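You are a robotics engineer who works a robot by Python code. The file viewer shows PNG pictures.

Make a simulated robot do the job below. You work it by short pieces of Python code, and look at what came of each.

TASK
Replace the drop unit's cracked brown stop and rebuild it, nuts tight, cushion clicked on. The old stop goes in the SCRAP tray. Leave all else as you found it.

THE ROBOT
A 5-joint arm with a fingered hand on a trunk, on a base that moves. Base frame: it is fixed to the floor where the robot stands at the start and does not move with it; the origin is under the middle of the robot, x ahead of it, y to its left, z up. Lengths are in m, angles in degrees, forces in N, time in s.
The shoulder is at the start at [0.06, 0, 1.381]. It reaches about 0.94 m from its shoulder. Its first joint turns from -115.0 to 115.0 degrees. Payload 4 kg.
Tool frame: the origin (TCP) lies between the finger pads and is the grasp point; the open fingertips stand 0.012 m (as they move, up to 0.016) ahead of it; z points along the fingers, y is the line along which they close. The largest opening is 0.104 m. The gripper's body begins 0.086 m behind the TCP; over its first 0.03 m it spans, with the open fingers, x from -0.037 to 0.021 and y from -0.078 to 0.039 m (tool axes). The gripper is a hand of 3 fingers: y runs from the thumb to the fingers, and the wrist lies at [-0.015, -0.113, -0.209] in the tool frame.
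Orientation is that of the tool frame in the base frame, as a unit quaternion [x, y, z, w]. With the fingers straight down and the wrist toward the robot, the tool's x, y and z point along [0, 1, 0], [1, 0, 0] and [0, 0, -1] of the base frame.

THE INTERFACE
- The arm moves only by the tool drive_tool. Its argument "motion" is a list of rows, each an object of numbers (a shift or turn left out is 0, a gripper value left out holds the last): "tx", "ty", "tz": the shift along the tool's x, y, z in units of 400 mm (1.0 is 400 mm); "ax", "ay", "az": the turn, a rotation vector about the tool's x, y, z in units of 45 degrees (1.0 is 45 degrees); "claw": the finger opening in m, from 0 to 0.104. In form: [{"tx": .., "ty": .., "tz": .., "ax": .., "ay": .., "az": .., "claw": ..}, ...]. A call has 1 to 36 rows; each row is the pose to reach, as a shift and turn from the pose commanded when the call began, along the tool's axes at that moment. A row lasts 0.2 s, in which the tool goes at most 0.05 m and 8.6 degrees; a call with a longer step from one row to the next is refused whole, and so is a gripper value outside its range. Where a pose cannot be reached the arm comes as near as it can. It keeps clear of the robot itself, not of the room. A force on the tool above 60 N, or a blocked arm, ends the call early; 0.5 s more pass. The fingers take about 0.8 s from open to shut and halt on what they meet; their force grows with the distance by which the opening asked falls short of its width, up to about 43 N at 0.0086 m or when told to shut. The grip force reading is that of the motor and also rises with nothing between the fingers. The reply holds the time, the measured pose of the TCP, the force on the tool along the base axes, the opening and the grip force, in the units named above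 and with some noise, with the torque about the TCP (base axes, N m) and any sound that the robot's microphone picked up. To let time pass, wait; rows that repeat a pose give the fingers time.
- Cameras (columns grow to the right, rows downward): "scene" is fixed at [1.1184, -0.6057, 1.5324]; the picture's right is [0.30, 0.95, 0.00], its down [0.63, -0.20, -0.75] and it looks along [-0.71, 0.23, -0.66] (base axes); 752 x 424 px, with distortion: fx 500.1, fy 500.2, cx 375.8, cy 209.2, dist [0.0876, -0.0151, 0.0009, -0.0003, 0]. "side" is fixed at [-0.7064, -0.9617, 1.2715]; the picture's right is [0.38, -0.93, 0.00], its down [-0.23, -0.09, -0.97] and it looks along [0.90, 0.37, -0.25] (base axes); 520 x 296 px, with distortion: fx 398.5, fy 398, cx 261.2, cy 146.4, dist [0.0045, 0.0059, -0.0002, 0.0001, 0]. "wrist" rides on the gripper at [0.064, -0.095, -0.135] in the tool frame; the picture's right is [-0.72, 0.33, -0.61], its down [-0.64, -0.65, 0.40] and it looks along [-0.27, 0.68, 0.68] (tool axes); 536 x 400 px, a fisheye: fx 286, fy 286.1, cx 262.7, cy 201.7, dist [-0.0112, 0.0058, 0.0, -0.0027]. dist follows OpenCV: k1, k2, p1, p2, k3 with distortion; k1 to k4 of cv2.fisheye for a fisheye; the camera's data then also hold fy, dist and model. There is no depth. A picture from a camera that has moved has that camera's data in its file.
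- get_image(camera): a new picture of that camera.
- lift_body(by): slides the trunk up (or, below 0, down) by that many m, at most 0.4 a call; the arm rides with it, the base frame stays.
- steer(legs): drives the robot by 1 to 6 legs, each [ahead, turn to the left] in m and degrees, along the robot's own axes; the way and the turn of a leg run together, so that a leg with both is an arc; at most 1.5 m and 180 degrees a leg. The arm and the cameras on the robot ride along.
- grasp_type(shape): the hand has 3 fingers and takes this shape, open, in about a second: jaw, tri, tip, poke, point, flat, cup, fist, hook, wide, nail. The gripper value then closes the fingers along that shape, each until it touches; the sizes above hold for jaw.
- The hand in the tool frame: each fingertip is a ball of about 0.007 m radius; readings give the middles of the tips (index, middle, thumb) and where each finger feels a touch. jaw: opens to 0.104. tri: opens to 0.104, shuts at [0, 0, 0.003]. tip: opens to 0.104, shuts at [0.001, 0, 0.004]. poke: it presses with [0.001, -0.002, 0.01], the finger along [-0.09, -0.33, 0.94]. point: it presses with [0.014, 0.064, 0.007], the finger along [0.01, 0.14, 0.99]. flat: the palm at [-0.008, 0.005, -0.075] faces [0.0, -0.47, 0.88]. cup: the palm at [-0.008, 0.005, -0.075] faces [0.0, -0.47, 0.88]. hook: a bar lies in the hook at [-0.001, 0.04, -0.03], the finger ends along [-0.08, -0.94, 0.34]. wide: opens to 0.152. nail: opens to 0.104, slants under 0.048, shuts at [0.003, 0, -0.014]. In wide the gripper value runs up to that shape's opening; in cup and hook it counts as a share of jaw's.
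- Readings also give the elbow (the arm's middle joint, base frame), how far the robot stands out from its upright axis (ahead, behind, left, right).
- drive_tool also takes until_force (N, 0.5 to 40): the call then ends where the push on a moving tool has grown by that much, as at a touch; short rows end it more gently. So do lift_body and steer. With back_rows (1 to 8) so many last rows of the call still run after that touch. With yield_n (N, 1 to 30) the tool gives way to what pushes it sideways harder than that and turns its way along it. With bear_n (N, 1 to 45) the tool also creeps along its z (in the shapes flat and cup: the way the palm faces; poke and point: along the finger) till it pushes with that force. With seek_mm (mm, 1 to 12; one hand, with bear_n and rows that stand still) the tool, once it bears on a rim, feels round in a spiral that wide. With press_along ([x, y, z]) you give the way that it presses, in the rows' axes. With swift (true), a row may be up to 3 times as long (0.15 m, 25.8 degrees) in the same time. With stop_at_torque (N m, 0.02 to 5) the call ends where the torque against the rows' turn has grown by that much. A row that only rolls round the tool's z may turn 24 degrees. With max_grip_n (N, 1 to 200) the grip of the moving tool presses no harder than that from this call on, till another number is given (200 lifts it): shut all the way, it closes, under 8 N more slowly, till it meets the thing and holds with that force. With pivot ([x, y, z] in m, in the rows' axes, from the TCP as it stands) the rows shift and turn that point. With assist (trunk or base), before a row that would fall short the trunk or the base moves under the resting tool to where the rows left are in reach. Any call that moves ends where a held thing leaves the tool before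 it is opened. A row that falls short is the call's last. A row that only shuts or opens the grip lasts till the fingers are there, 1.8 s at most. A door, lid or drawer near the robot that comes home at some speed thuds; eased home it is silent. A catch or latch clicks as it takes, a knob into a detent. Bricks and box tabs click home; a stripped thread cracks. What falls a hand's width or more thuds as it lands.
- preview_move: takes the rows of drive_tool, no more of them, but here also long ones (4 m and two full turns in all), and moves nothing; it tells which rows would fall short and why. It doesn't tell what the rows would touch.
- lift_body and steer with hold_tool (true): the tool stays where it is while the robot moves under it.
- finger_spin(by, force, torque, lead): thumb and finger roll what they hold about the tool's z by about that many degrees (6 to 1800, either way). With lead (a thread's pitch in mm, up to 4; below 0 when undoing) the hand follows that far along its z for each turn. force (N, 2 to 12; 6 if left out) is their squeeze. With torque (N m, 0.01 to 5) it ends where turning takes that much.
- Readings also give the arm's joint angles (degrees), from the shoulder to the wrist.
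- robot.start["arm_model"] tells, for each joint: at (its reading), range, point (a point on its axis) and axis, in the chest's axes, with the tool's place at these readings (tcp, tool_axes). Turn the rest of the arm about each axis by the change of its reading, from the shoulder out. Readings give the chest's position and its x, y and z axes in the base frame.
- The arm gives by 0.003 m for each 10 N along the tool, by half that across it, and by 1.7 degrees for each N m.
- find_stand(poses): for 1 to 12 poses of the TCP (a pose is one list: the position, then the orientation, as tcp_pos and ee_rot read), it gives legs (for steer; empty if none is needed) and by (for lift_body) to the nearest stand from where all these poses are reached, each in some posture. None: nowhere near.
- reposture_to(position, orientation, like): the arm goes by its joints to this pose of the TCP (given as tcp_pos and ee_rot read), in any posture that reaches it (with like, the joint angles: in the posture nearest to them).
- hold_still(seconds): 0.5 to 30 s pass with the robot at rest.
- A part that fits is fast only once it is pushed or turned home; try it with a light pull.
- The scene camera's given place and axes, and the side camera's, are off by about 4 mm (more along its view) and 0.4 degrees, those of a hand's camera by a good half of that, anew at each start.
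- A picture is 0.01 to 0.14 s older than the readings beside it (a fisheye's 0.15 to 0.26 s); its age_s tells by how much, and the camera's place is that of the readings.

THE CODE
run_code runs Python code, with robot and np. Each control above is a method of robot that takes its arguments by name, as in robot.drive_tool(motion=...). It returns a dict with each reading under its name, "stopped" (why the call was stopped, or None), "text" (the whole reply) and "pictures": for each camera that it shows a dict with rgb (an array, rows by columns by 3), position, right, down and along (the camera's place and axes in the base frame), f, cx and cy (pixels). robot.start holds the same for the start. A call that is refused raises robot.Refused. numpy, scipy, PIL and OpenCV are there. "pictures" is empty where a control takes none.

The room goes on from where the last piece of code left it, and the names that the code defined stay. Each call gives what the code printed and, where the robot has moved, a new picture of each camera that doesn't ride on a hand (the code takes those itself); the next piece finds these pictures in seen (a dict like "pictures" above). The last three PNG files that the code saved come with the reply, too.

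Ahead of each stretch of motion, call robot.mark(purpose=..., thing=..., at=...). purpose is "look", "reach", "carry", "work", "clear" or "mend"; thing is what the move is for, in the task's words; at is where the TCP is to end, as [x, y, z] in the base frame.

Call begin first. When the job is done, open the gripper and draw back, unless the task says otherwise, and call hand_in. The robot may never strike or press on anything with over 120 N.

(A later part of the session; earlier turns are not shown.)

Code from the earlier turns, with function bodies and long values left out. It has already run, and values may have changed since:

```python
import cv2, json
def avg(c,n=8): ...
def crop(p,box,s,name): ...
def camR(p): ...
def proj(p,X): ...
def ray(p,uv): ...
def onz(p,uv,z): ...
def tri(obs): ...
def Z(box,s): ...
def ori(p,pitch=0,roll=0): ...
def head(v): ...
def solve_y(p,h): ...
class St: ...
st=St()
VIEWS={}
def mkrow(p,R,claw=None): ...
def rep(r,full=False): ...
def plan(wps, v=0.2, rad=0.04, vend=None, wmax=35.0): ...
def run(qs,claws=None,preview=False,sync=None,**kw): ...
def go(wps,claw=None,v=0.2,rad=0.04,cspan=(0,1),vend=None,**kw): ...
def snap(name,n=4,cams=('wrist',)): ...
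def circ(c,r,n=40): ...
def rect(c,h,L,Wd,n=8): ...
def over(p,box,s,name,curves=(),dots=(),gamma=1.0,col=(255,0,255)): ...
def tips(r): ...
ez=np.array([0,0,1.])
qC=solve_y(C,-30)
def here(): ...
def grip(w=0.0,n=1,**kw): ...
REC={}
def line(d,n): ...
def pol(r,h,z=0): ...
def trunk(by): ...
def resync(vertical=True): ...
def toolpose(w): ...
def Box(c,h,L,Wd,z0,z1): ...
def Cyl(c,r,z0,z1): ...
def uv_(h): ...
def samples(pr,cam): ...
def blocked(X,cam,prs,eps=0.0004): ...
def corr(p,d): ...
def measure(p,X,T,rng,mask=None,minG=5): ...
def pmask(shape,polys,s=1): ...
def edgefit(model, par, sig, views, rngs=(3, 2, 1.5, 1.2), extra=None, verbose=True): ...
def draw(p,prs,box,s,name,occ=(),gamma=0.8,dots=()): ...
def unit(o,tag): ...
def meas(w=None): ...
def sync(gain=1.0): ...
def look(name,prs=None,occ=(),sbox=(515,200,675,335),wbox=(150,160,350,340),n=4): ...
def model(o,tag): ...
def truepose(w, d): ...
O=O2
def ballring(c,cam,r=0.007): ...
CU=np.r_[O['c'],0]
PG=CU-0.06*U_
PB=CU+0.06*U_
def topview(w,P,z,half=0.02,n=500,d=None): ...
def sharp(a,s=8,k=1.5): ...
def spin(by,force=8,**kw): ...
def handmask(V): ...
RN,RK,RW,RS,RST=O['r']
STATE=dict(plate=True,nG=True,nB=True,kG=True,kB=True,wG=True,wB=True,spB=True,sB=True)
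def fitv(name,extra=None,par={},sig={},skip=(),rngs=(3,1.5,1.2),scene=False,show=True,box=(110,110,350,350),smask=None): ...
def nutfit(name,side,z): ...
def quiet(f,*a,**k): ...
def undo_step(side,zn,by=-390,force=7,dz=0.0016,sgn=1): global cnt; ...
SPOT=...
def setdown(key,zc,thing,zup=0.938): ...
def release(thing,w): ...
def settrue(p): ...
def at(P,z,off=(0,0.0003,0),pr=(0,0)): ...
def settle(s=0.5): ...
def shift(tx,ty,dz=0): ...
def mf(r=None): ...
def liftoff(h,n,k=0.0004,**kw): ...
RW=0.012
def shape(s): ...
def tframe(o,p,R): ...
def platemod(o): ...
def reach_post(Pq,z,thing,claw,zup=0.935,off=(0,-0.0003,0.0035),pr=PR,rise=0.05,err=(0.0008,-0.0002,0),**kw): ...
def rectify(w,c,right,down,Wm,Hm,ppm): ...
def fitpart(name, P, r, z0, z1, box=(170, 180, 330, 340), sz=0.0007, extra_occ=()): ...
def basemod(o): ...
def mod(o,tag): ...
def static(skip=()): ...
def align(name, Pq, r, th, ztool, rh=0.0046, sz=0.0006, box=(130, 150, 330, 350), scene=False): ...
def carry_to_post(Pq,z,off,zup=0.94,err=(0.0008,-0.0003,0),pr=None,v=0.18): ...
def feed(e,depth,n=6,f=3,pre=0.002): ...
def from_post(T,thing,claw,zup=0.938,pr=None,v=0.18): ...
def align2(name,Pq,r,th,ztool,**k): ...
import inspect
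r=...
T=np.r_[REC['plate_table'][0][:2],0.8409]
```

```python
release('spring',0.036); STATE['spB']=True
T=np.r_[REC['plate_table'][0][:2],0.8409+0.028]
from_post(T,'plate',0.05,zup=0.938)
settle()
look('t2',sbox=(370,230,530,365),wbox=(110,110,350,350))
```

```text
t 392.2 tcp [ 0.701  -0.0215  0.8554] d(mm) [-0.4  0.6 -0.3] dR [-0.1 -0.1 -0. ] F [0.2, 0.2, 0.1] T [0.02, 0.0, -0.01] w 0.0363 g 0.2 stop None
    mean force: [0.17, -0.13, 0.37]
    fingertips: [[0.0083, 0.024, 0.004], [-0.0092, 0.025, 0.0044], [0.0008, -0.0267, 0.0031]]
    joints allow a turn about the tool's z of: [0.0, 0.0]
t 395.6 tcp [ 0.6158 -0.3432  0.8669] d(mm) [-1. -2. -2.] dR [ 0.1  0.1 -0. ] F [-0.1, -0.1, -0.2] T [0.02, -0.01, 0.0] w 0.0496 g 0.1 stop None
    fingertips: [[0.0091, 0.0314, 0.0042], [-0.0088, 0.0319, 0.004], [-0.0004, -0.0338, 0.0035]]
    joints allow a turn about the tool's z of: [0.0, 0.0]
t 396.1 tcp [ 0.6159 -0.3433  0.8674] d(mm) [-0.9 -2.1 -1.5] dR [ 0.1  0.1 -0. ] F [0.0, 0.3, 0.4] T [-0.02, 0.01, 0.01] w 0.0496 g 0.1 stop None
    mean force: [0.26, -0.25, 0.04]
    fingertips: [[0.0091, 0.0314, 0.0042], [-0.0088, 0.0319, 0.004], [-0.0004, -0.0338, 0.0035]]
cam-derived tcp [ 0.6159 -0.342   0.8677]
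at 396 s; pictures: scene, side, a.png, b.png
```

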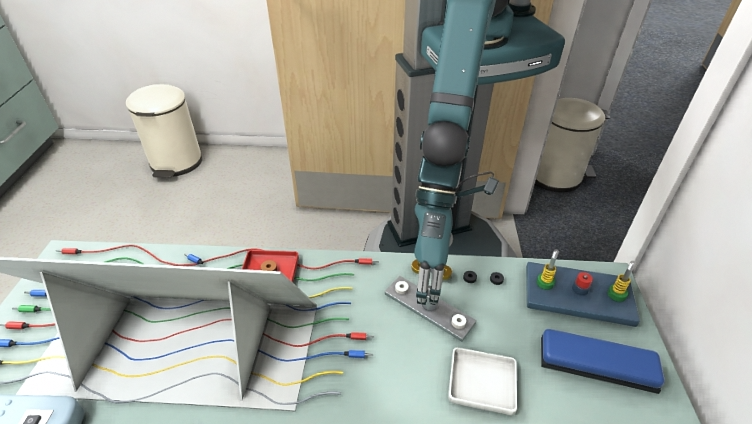

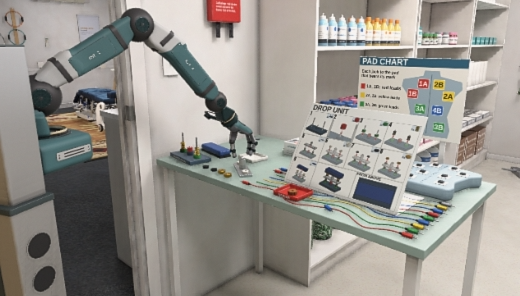

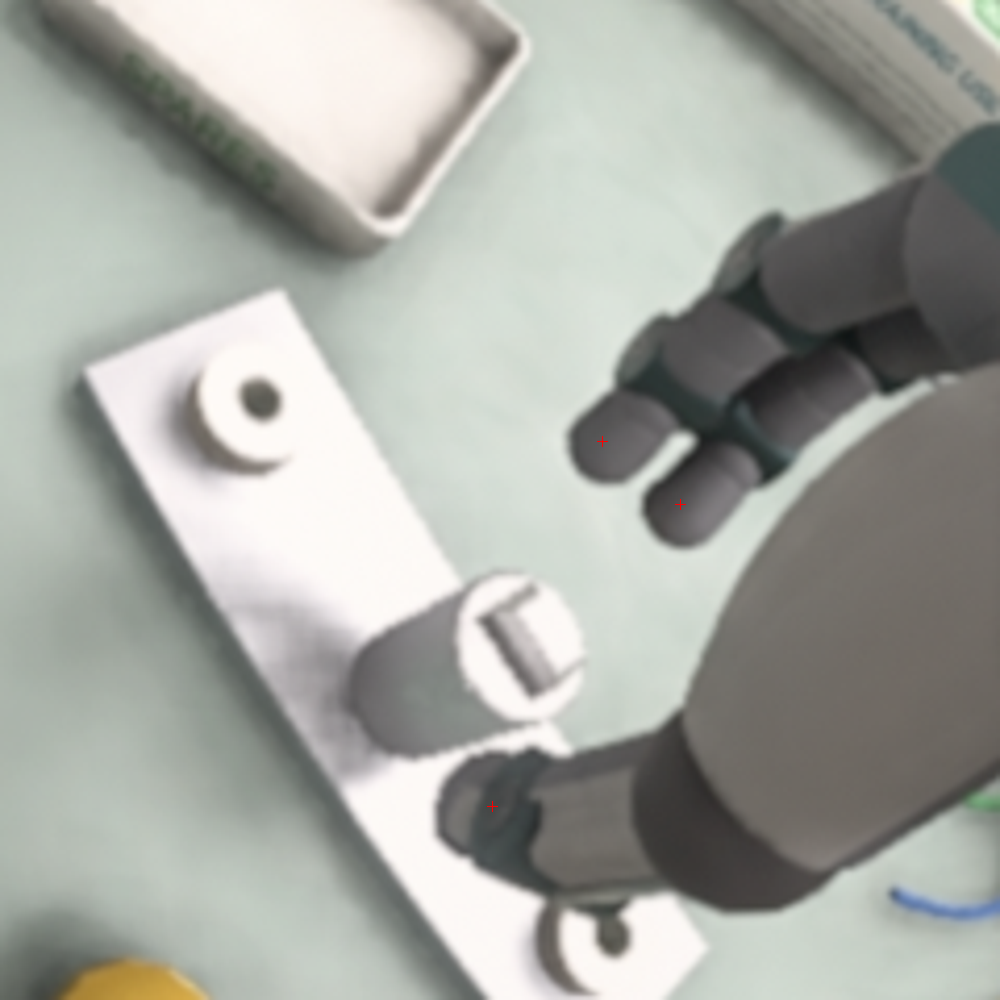

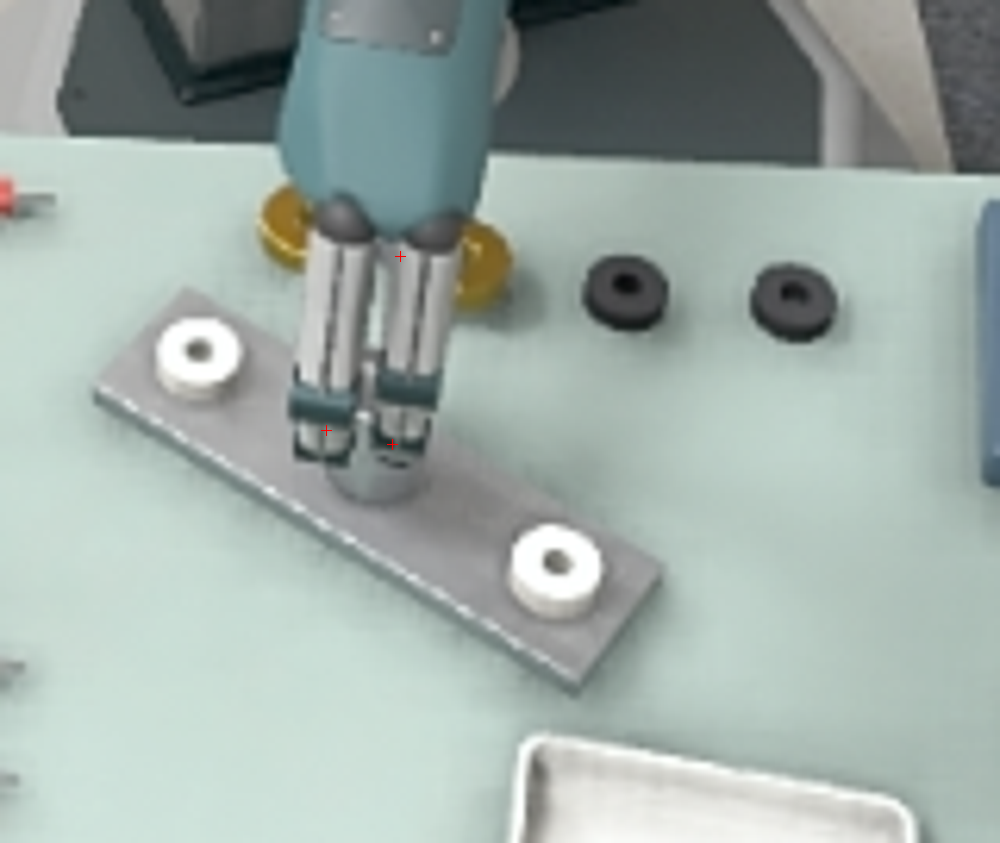

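```python
def fitplate(name,pc,ph,scene=True):
    V=VIEWS[name]; w=V['wrist']
    def mod(o,tag): return platemod(o),[]
    pa=dict(pc=np.array(pc,float),ph=ph,eG=np.zeros(2),eB=np.zeros(2),camW=O['camW'])
    o=edgefit(mod,pa,dict(pc=np.array([.003,.003,.0007]),ph=3.,eG=.001,eB=.001),[(w,['camW'],handmask(V),'w')],rngs=(5,3,2,1.2))
    p,R=toolpose(w); d=R.inv().apply(np.r_[o['pc'][:2],p[2]]-p); y=R.apply([0,1,0])
    print('plate',o['pc'],o['ph'],'in tool',(d[:2]*1000).round(2),'rel heading',float(o['ph'])-np.degrees(np.arctan2(y[1],y[0])),'eG,eB',(o['eG']*1000).round(2),(o['eB']*1000).round(2),'tcp-above plate top',p[2]-o['pc'][2])
    draw(corr(w,O['camW']),platemod(o),(110,110,370,370),1000/260,'a.png'); return o,d
print(VIEWS['s3']['fit'])
y=st.R.apply([0,1,0]); h=np.degrees(np.arctan2(y[1],y[0]))+67.98
o,d=fitplate('t2',[0.6155,-0.3415,0.8116],h)
```

```text
{'pc': array([ 0.6702, -0.0743,  0.9256]), 'ph': array(59.8942), 'eG': array([ 0.0009, -0.0002]), 'eB': array([ 0.0011, -0.0001]), 'camW': array([ 0.0015, -0.0008, -0.0021, -0.0014, -0.0019, -0.0002]), 'camS': array([-0.0002,  0.0001,  0.0011, -0.0008,  0.0045, -0.0015]), 'camv': array([-0.0006,  0.    ,  0.0006, -0.0004, -0.0004,  0.0004])}
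[('w', 168, 0.18)]
pc [ 0.6152 -0.3416  0.81  ] +- [0.0001 0.0002 0.0003]
ph 34.19729700082383 +- [0.1245]
eG [ 0.0008 -0.0007] +- [0.0003 0.0003]
eB [ 0.0011 -0.0002] +- [0.0002 0.0002]
plate [ 0.6152 -0.3416  0.81  ] 34.19729700082383 in tool [-0.06 -0.8 ] rel heading 67.16878774969344 eG,eB [ 0.76 -0.66] [ 1.12 -0.16] tcp-above plate top 0.05775558177369211
at 396 s; pictures: a.png
```

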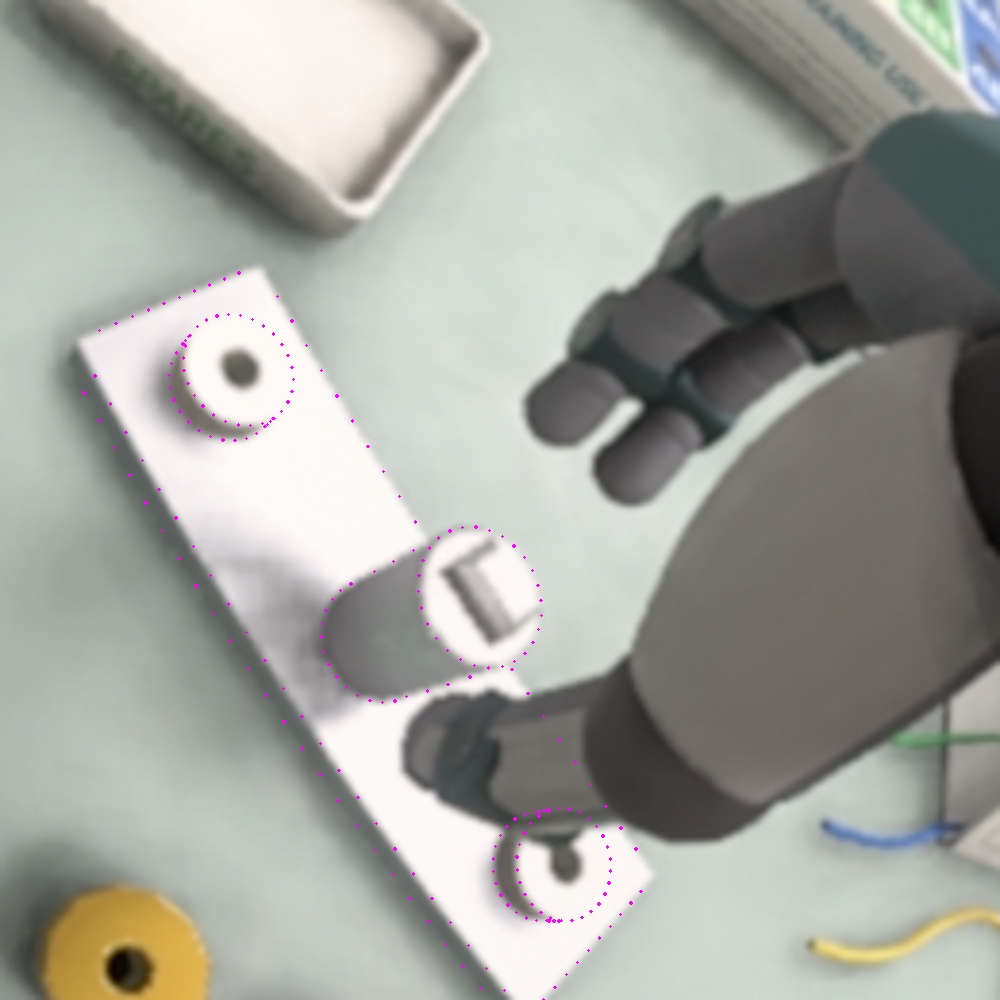

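```python
robot.mark(purpose='reach',thing='plate',at=[0.6168,-0.3412,0.841])
q=shift(-0.0004,0.0005,-0.0268)
go([q[:3]],v=0.1,claw=0.04,cspan=(0.3,1))
grip(0,max_grip_n=20)
print(mf())
robot.mark(purpose='carry',thing='plate',at=[0.6712,-0.0747,0.955])
liftoff(0.03,3)
look('t3',sbox=(370,230,530,365),wbox=(110,110,370,370))
```

```text
t 397.1 tcp [ 0.6155 -0.3432  0.8418] d(mm) [-1.5 -1.4 -0.3] dR [ 0.1  0.1 -0. ] F [0.2, 0.1, -0.1] T [-0.03, -0.03, 0.02] w 0.0397 g 0.1 stop None
    fingertips: [[0.0092, 0.027, 0.0035], [-0.0085, 0.027, 0.0043], [-0.0002, -0.0258, 0.0032]]
    joints allow a turn about the tool's z of: [0.0, 0.0]
t 398.4 tcp [ 0.6153 -0.343   0.8416] d(mm) [-1.7 -1.2 -0.5] dR [ 0.1  0.1 -0. ] F [-1.3, -0.1, 0.8] T [-0.01, -0.04, -0.01] w 0.0186 g 20.1 stop None
    mean force: [0.72, -0.16, -0.18]
    fingertips: [[0.0094, 0.015, 0.0044], [-0.0092, 0.0147, 0.0027], [0.0003, -0.0179, 0.003]]
    touch: [[0.0075, 0.0112, 0.0041], [-0.0059, 0.0113, 0.0031], [0.0001, -0.0128, 0.0036]]
    joints allow a turn about the tool's z of: [0.0, 0.0]
[ 0.72 -0.16 -0.18]
t 399.4 tcp [ 0.618  -0.3416  0.8705] d(mm) [ 0.7  0.3 -1.6] dR [ 0.1  0.1 -0. ] F [0.1, 0.3, -2.9] T [-0.02, 0.0, -0.03] w 0.0165 g 20.4 stop None
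    fingertips: [[0.0101, 0.0148, 0.0037], [-0.0085, 0.0152, 0.0046], [-0.0003, -0.0175, 0.0028]]
    touch: [[0.0072, 0.0121, 0.0046], [-0.0066, 0.0109, 0.0037], [0.0002, -0.0116, 0.0039]]
    joints allow a turn about the tool's z of: [0.0, 0.0]
cam-derived tcp [ 0.6167 -0.3415  0.8714]
at 399 s; pictures: scene, side, a.png, b.png
```

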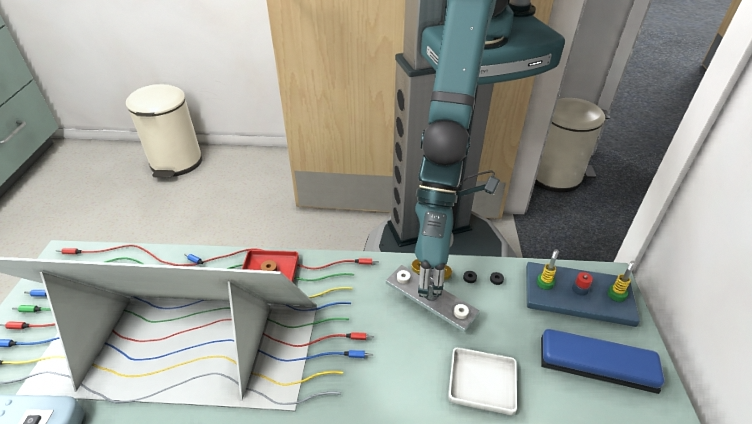

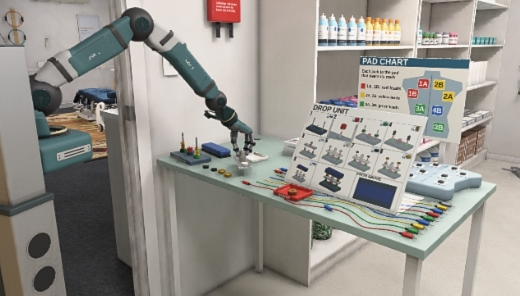

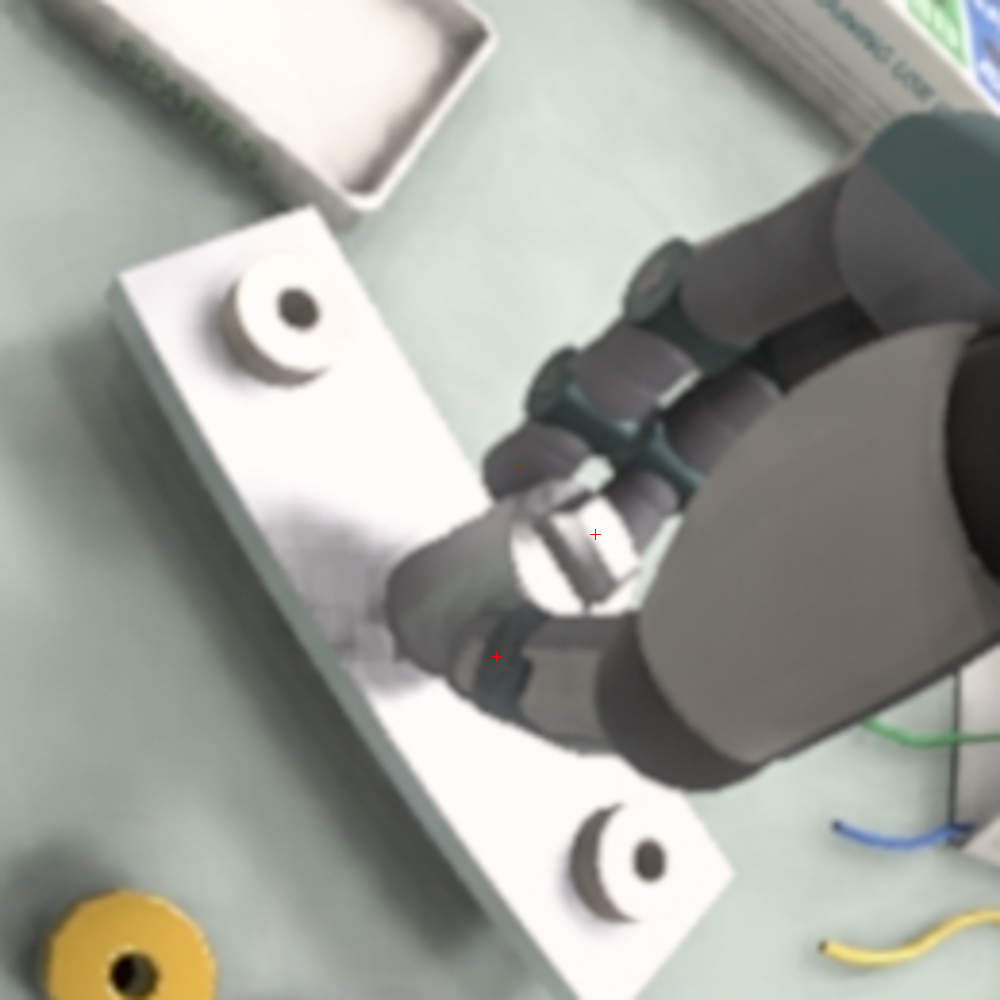

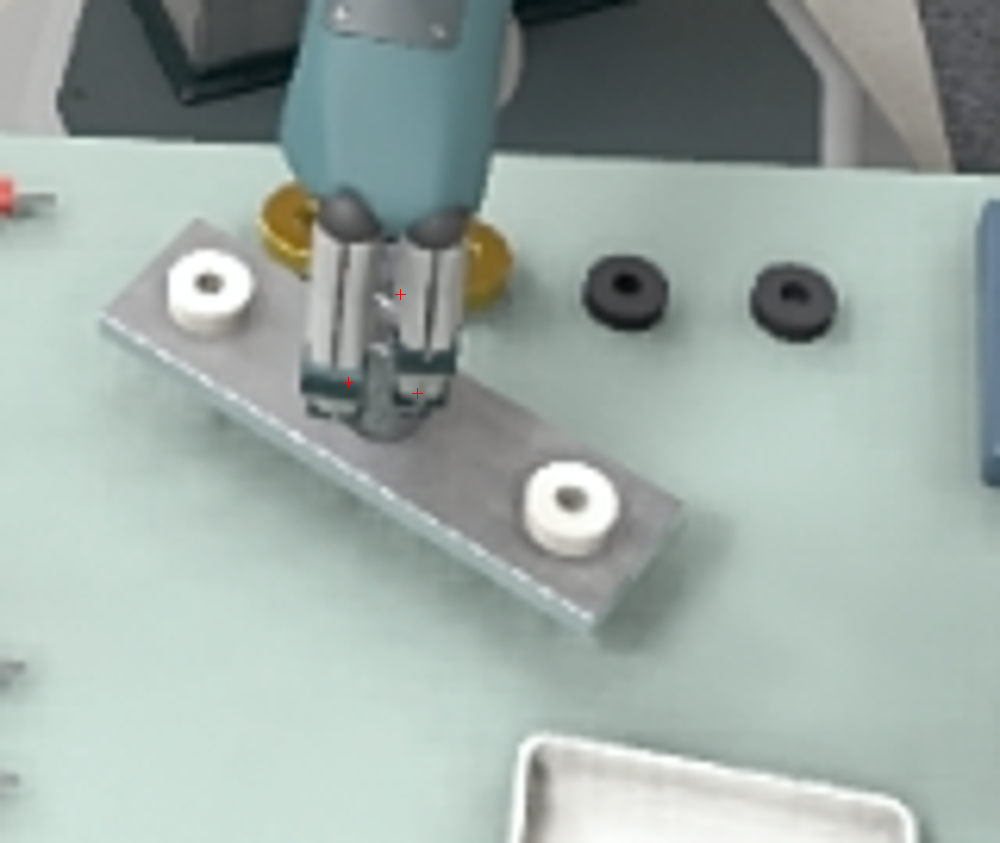

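```python
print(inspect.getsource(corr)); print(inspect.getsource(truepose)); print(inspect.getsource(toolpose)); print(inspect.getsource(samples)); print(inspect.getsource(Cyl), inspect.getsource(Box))
from PIL import Image
ims=[cv2.resize(np.clip(VIEWS[k]['wrist']['rgb'],0,255).astype(np.uint8)[150:380,120:330],None,fx=4,fy=4,interpolation=cv2.INTER_CUBIC) for k in('s3','t3')]
Image.fromarray(np.hstack(ims)).save('c.png')
for k in ('s2','s3','s4','t3'):
    w=VIEWS[k]['wrist']; p,R=toolpose(w); y=R.apply([0,1,0]); h=np.degrees(np.arctan2(y[1],y[0]))+67.6
    print(k); o,d=fitplate(k,p+[-0.001,0,-0.031],h)
```

```text
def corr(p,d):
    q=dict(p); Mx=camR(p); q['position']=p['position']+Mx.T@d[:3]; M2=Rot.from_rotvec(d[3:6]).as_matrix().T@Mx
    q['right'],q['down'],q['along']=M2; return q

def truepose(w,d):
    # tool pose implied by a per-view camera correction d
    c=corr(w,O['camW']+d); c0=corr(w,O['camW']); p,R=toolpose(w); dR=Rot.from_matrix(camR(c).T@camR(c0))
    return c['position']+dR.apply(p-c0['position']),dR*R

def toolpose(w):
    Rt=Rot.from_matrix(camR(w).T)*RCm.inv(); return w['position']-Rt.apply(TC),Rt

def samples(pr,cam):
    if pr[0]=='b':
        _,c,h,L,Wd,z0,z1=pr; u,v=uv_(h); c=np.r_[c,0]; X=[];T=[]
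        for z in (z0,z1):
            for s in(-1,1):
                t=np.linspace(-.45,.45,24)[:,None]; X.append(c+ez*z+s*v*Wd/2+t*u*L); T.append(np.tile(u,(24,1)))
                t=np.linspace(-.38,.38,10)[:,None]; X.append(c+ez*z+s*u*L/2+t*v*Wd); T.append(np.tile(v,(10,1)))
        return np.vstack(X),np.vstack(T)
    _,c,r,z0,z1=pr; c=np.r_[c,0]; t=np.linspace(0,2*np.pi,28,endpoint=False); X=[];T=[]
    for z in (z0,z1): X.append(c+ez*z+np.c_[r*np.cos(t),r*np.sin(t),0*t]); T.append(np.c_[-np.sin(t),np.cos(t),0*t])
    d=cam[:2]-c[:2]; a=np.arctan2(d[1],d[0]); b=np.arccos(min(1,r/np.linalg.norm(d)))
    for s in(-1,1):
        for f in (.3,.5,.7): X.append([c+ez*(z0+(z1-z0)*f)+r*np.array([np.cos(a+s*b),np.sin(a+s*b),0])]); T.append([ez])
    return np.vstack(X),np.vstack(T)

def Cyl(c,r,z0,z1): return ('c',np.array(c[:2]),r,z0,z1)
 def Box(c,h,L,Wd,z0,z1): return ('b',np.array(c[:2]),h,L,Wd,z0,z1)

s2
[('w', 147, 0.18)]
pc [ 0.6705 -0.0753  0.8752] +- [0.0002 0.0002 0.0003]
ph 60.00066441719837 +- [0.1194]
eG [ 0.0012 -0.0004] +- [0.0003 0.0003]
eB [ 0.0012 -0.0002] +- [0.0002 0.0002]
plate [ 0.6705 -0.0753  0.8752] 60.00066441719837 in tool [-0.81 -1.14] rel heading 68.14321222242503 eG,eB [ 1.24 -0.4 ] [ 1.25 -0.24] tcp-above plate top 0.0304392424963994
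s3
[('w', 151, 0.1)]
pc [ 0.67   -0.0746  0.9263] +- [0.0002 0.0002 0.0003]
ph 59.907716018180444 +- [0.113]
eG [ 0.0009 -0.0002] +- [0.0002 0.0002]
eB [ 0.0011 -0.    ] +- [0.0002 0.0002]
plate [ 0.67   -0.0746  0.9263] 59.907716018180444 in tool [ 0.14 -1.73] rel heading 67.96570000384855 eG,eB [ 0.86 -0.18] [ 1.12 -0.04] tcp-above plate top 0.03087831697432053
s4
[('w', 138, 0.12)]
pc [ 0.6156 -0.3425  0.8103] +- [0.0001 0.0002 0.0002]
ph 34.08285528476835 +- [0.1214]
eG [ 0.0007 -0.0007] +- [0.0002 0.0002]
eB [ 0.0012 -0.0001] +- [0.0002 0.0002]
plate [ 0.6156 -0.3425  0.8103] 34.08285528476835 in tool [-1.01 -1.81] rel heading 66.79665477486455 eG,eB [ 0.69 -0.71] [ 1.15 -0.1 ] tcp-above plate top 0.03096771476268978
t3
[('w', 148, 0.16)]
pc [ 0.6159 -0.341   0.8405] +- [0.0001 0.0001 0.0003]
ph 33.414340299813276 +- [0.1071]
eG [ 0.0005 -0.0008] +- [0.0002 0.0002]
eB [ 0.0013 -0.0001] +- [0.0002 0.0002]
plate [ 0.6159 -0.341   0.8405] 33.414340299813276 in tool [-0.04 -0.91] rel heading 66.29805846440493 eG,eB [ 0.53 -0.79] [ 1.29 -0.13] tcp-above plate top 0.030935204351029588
at 399 s; pictures: c.png, a.png
```

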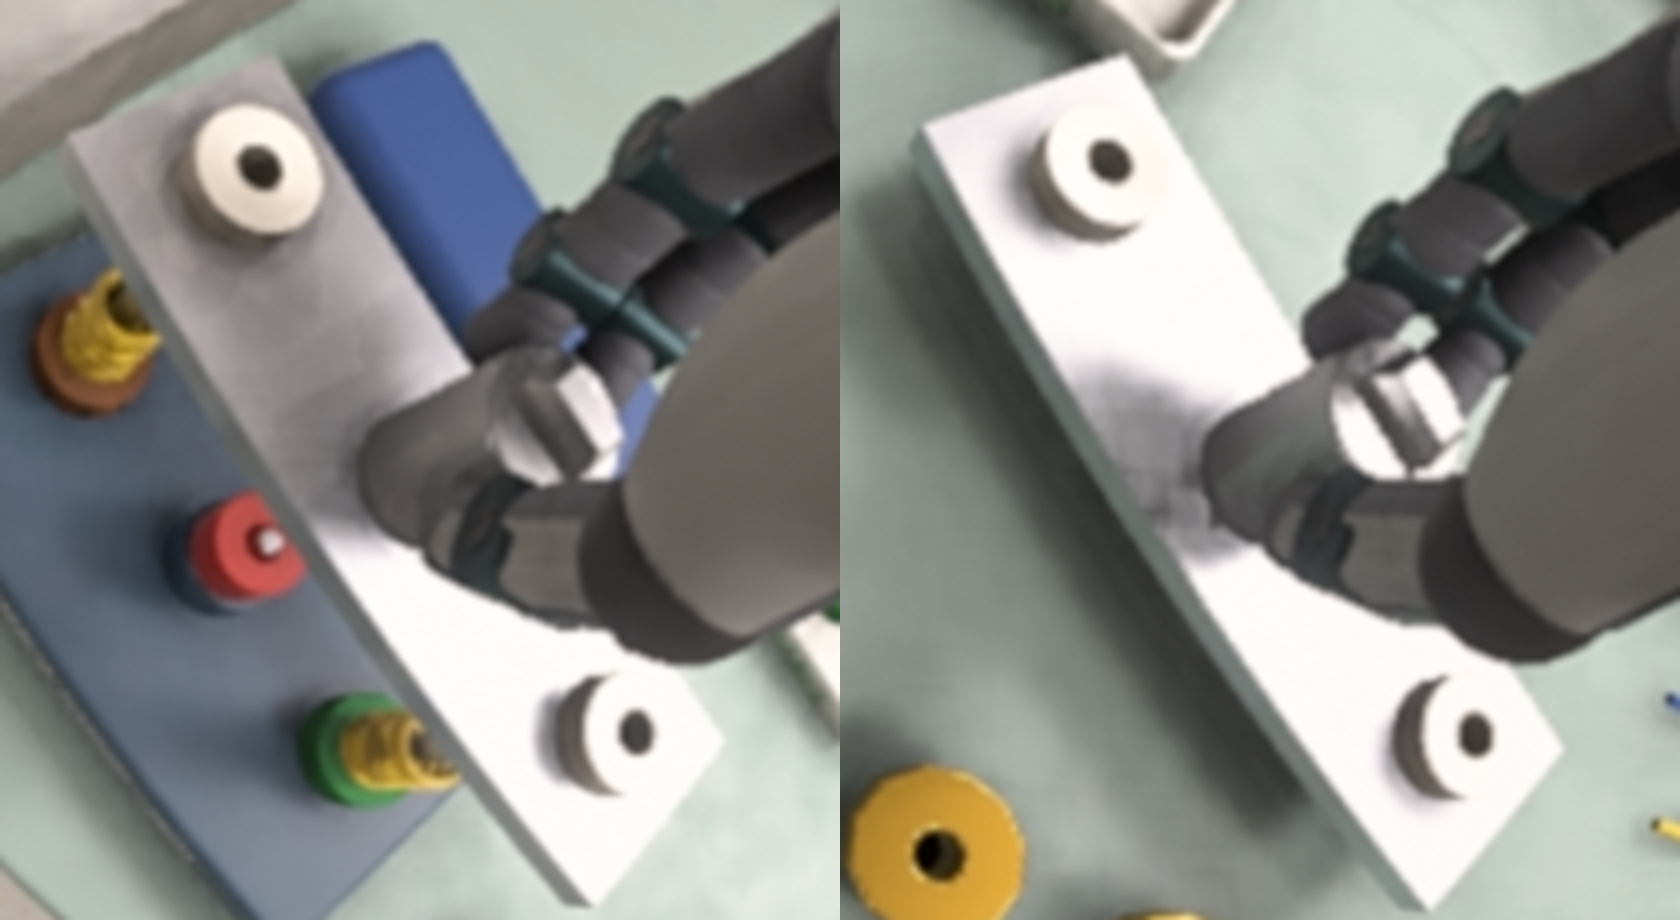

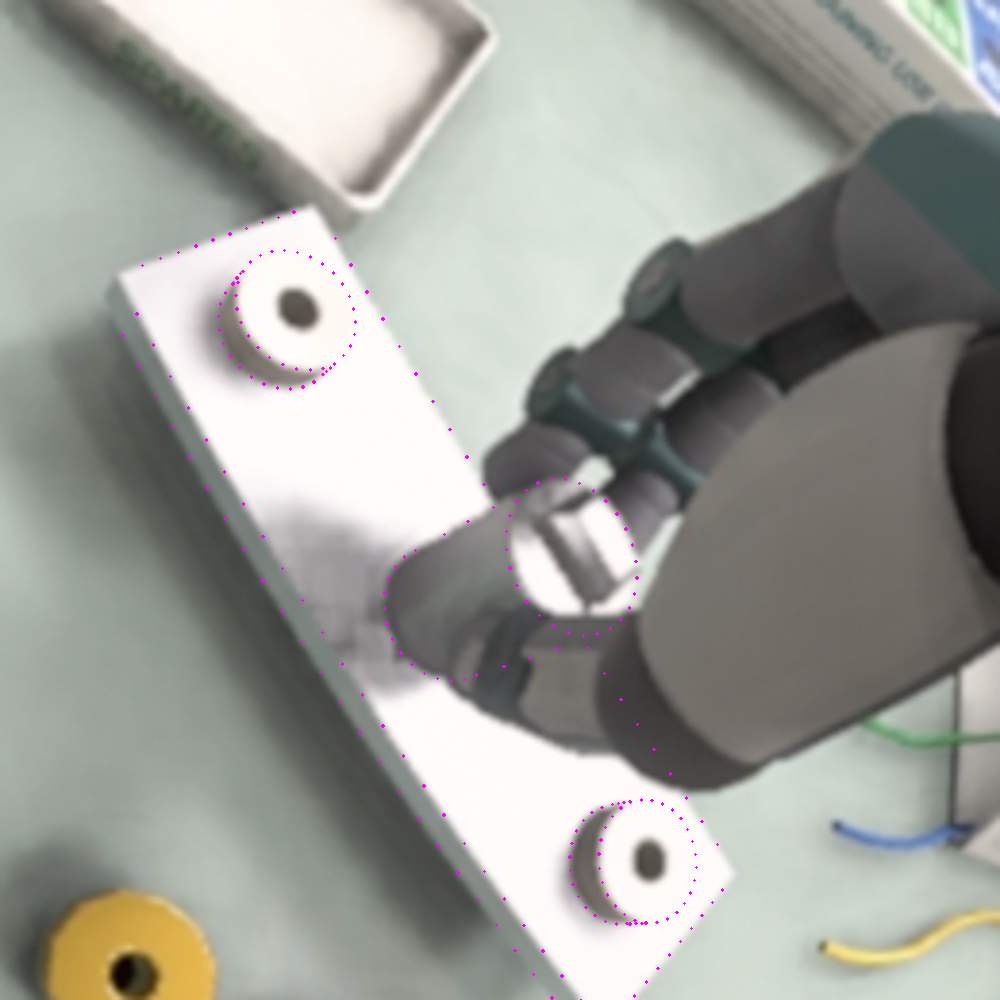

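```python
def platetool(name,rel=67):
    V=VIEWS[name]; w=V['wrist']; p,R=toolpose(w); y=R.apply([0,1,0]); h=np.degrees(np.arctan2(y[1],y[0]))+rel
    pc=p+R.apply([0,-0.001,0.031]); u,v=uv_(h)
    def mod(o,tag):
        oo=dict(pc=pc,ph=h,eG=o['eG'],eB=o['eB']); prs=platemod(oo); z=pc[2]+0.0087
        return prs+[Cyl(prs[2][1],0.0044,z,z+0.0002),Cyl(prs[3][1],0.0044,z,z+0.0002)],[]
    pa=dict(eG=np.zeros(2),eB=np.zeros(2),camW=O['camW'],camv=np.zeros(6))
    o=edgefit(mod,pa,dict(eG=.001,eB=.001,camv=np.r_[[.006]*3,[.025]*3]),[(w,['camW','camv'],handmask(V),'w')],rngs=(4,3,2,1.2,1.2),verbose=False)
    pt,Rt=truepose(w,o['camv']); prs=mod(o,0)[0]
    G=Rt.inv().apply(np.r_[prs[2][1],pc[2]+0.0087]-pt); B=Rt.inv().apply(np.r_[prs[3][1],pc[2]+0.0087]-pt); n=Rt.inv().apply(ez)
    print(name,'G',(G*1000).round(2),'B',(B*1000).round(2),'mid',((G+B)*500).round(2),'dist %.2f'%(np.linalg.norm(G-B)*1000),'head %.2f'%np.degrees(np.arctan2((B-G)[0],(B-G)[1])),'n',np.degrees(n[:2]).round(2))
    draw(corr(w,O['camW']+o['camv']),prs,(110,110,370,370),1000/260,'a.png')
    return G,B,n
PT={k:platetool(k) for k in ('s2','s3','s4','t3')}
print(STATE, np.linalg.norm(PB-PG))
for roll in (-3,-2,-1,0,1,2,3):
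    R=ori(np.r_[CU[:2],0.95],0,roll); G,B,n=PT['t3']; d=R.apply(B-G); print(roll,np.degrees(np.arctan2(d[1],d[0])).round(2),np.degrees(R.apply(n)[:2]).round(2))
```

```text
s2 G [-56.76 -22.52  21.62] B [54.88 22.68 21.82] mid [-0.94  0.08 21.72] dist 120.44 head 67.96 n [ 0.14 -0.1 ]
s3 G [-55.46 -23.18  22.47] B [55.96 22.03 22.22] mid [ 0.25 -0.58 22.34] dist 120.24 head 67.91 n [-0.13  0.01]
s4 G [-56.12 -24.22  22.54] B [54.7  22.86 22.  ] mid [-0.71 -0.68 22.27] dist 120.41 head 66.98 n [-0.48  0.47]
t3 G [-55.11 -23.93  22.22] B [55.39 24.23 22.04] mid [ 0.14  0.15 22.13] dist 120.53 head 66.45 n [-0.6   1.18]
{'plate': False, 'nG': False, 'nB': False, 'kG': False, 'kB': False, 'wG': False, 'wB': False, 'spB': True, 'sB': True} 0.11999999999999995
-3 60.63 [1.33 1.07]
-2 59.78 [1.25 0.46]
-1 58.92 [ 1.17 -0.16]
0 58.07 [ 1.07 -0.77]
1 57.21 [ 0.97 -1.38]
2 56.35 [ 0.86 -1.99]
3 55.49 [ 0.73 -2.59]
at 399 s; pictures: a.png
```

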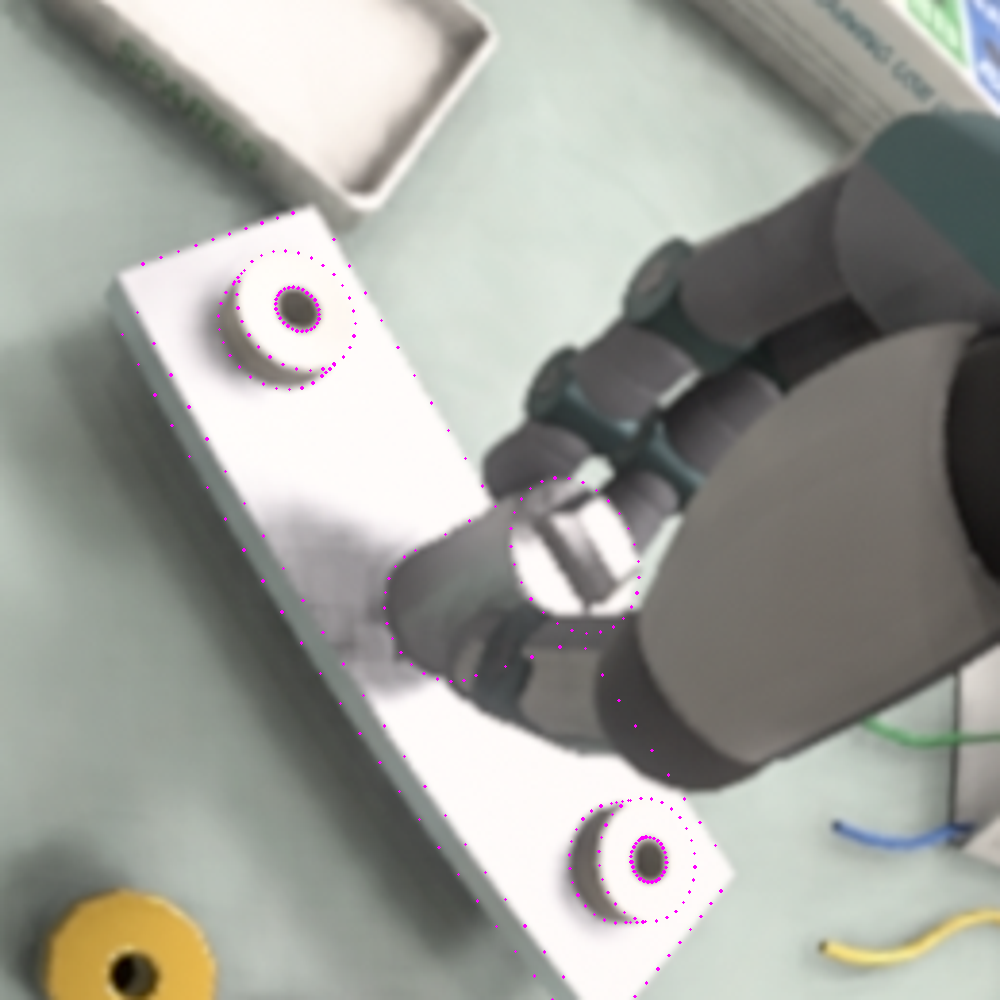

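```python
prP=np.array([-1.0,-1.8]); G,B,n=PT['t3']; mid=(G+B)/2-n*0.0177
T=at(CU,0.9555,mid,prP)-np.array([0.0003,-0.0003,0]); print(T)
robot.mark(purpose='carry',thing='plate',at=[T[0],T[1],0.906])
p=st.p.copy(); a=np.r_[p[:2],0.968]; b=np.r_[T[:2],0.968]
go([(a+(b-a)*0.25,st.pr),(b,prP),(T,prP)],rad=[0.05,0.012],v=0.16)
settle()
look('t4',wbox=(110,110,370,370))
PT['t4']=platetool('t4',66.4)
```

```text
[ 0.6706 -0.0741  0.9555]
t 402.4 tcp [ 0.6704 -0.0743  0.9531] d(mm) [-0.2 -0.2 -2.4] dR [ 0.1  0.2 -0.2] F [0.6, 0.1, -2.3] T [0.02, -0.01, 0.01] w 0.0165 g 20.6 stop None
    fingertips: [[0.0101, 0.0148, 0.0037], [-0.0085, 0.0152, 0.0046], [-0.0003, -0.0175, 0.0028]]
    touch: [[0.007, 0.0117, 0.0039], [-0.0075, 0.0116, 0.0038], [-0.0002, -0.0117, 0.0027]]
    joints allow a turn about the tool's z of: [0.0, 0.0]
t 402.9 tcp [ 0.6709 -0.0746  0.9532] d(mm) [ 0.3 -0.5 -2.3] dR [ 0.1  0.2 -0.3] F [0.4, -0.3, -3.0] T [0.01, -0.02, 0.01] w 0.0164 g 19.9 stop None
    mean force: [-0.06, 0.0, -3.4]
    fingertips: [[0.0091, 0.0148, 0.004], [-0.0085, 0.0152, 0.0046], [-0.0003, -0.0175, 0.0028]]
    touch: [[0.0059, 0.0129, 0.0039], [-0.0059, 0.0124, 0.0043], [-0.0001, -0.0116, 0.0029]]
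cam-derived tcp [ 0.6706 -0.0753  0.9532]
t4 G [-54.59 -24.36  21.81] B [55.27 24.27 21.78] mid [ 0.34 -0.04 21.8 ] dist 120.15 head 66.12 n [-0.51  1.11]
at 403 s; pictures: scene, side, b.png, a.png
```

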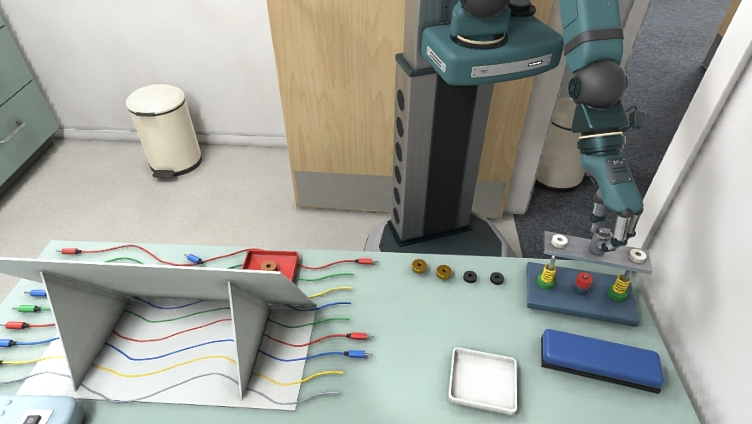

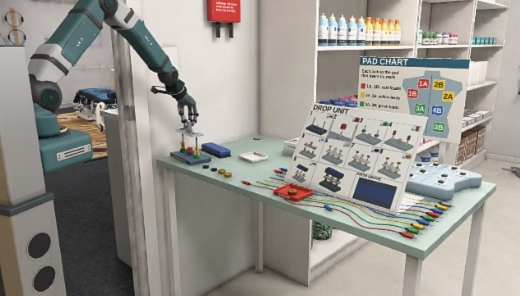

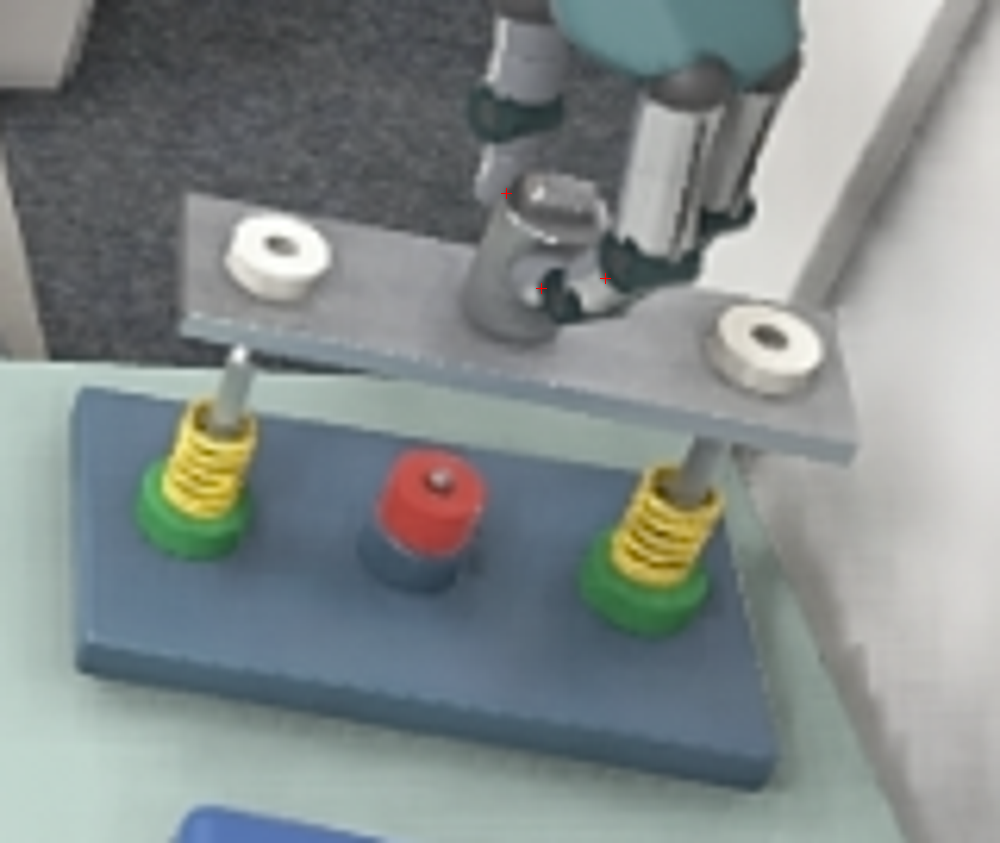

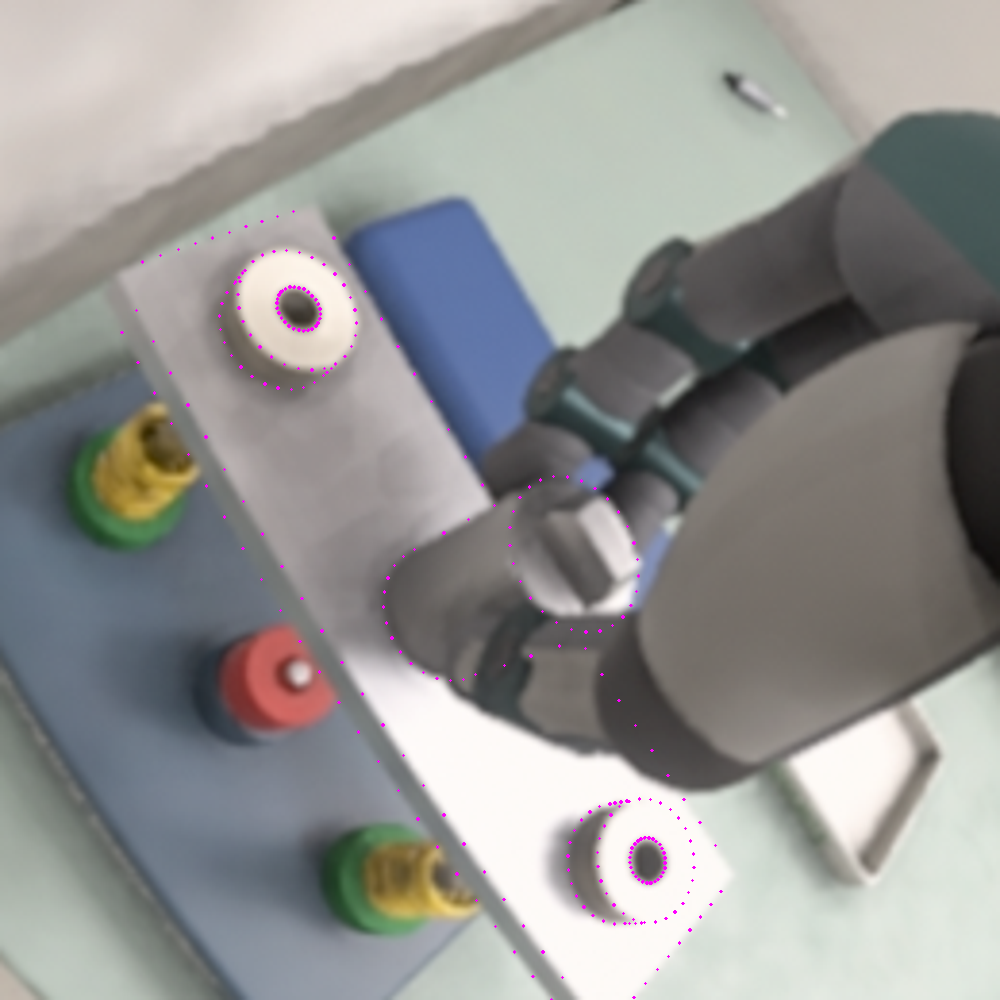

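```python
def platepost(name,key=None,show=True):
    V=VIEWS[name]; w=V['wrist']; G,B,n=PT[key or name]
    def pl(p,R):
        g=p+R.apply(G); b=p+R.apply(B); nn=R.apply(n); c=(g+b)/2-nn*0.0087; return g,b,nn,c,np.degrees(np.arctan2((b-g)[1],(b-g)[0]))
    g,b,nn,c,h=pl(*toolpose(w)); p0,o0=static()
    occ=o0+[Box(c,h,O['plate'][0]+0.005,O['plate'][1]+0.005,c[2]-0.010,c[2]+0.001),Cyl(c,RST+0.001,c[2],c[2]+0.046),Cyl(g,RW,c[2],c[2]+0.009),Cyl(b,RW,c[2],c[2]+0.009)]
    o=edgefit(lambda o,t:(p0,occ),dict(camW=O['camW'],camv=np.zeros(6)),dict(camv=np.r_[[.001]*3,[.002]*3]),[(w,['camW','camv'],handmask(V),'w')],rngs=(3,1.5,1.2))
    p,R=truepose(w,o['camv']); g,b,nn,c,h=pl(p,R); print('true tcp',p,'head',h,'tilt',np.degrees(nn[:2]).round(2))
    eg=PG[:2]-(g-nn*0.0177)[:2]; eb=PB[:2]-(b-nn*0.0177)[:2]
    print('need G',(eg*1000).round(2),'B',(eb*1000).round(2),'bottom z',(g-nn*0.0177)[2],(b-nn*0.0177)[2])
    if show: draw(corr(w,O['camW']+o['camv']),p0,(80,140,340,400),1000/260,'a.png',occ)
    # scene camera
    s=V['scene']
    def mod(o,t):
        prs=[]
        for k in 'gb': prs+=[Cyl(o[k],RW,o[k][2]-0.0087,o[k][2]),Cyl(o[k],0.0044,o[k][2],o[k][2]+0.0002)]
        return prs,[]
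    o2=edgefit(mod,dict(g=g,b=b,camS=O['camS']),dict(g=np.array([.002,.002,.0003]),b=np.array([.002,.002,.0003])),[(s,['camS'],None,'s')],rngs=(2,1.5,1.2),verbose=False)
    print('scene need G',((PG[:2]-(o2['g']-nn*0.0177)[:2])*1000).round(2),'B',((PB[:2]-(o2['b']-nn*0.0177)[:2])*1000).round(2))
    if show: draw(corr(s,O['camS']),mod(o2,0)[0],(530,210,670,320),1000/140,'b.png')
    return eg,eb
platepost('s2',show=False); platepost('s3',show=False); eg,eb=platepost('t4')
```

```text
[('w', 110, 0.25)]
true tcp [ 0.6716 -0.0739  0.9056] head 59.845370464772174 tilt [-0.33  0.48]
need G [0.01 0.28] B [-0.86  0.27] bottom z 0.8664035774037583 0.8658921236874001
scene need G [ 0.59 -0.23] B [ 0.96 -0.83]
[('w', 214, 0.31)]
true tcp [ 0.6716 -0.0748  0.9572] head 59.81090967051446 tilt [-0.15  0.11]
need G [ 0.55 -0.39] B [-0.28 -0.19] bottom z 0.9171542755984372 0.9171102878248294
scene need G [ 0.5  -0.23] B [ 1.01 -0.83]
[('w', 205, 0.3)]
true tcp [ 0.6715 -0.0743  0.9533] head 59.01656971614597 tilt [0.23 0.57]
need G [ 0.68 -0.81] B [-1.53  0.32] bottom z 0.9143986755576916 0.9131378203551701
scene need G [ 2.79 -1.73] B [-2.3  2. ]
at 403 s; pictures: a.png, b.png
```

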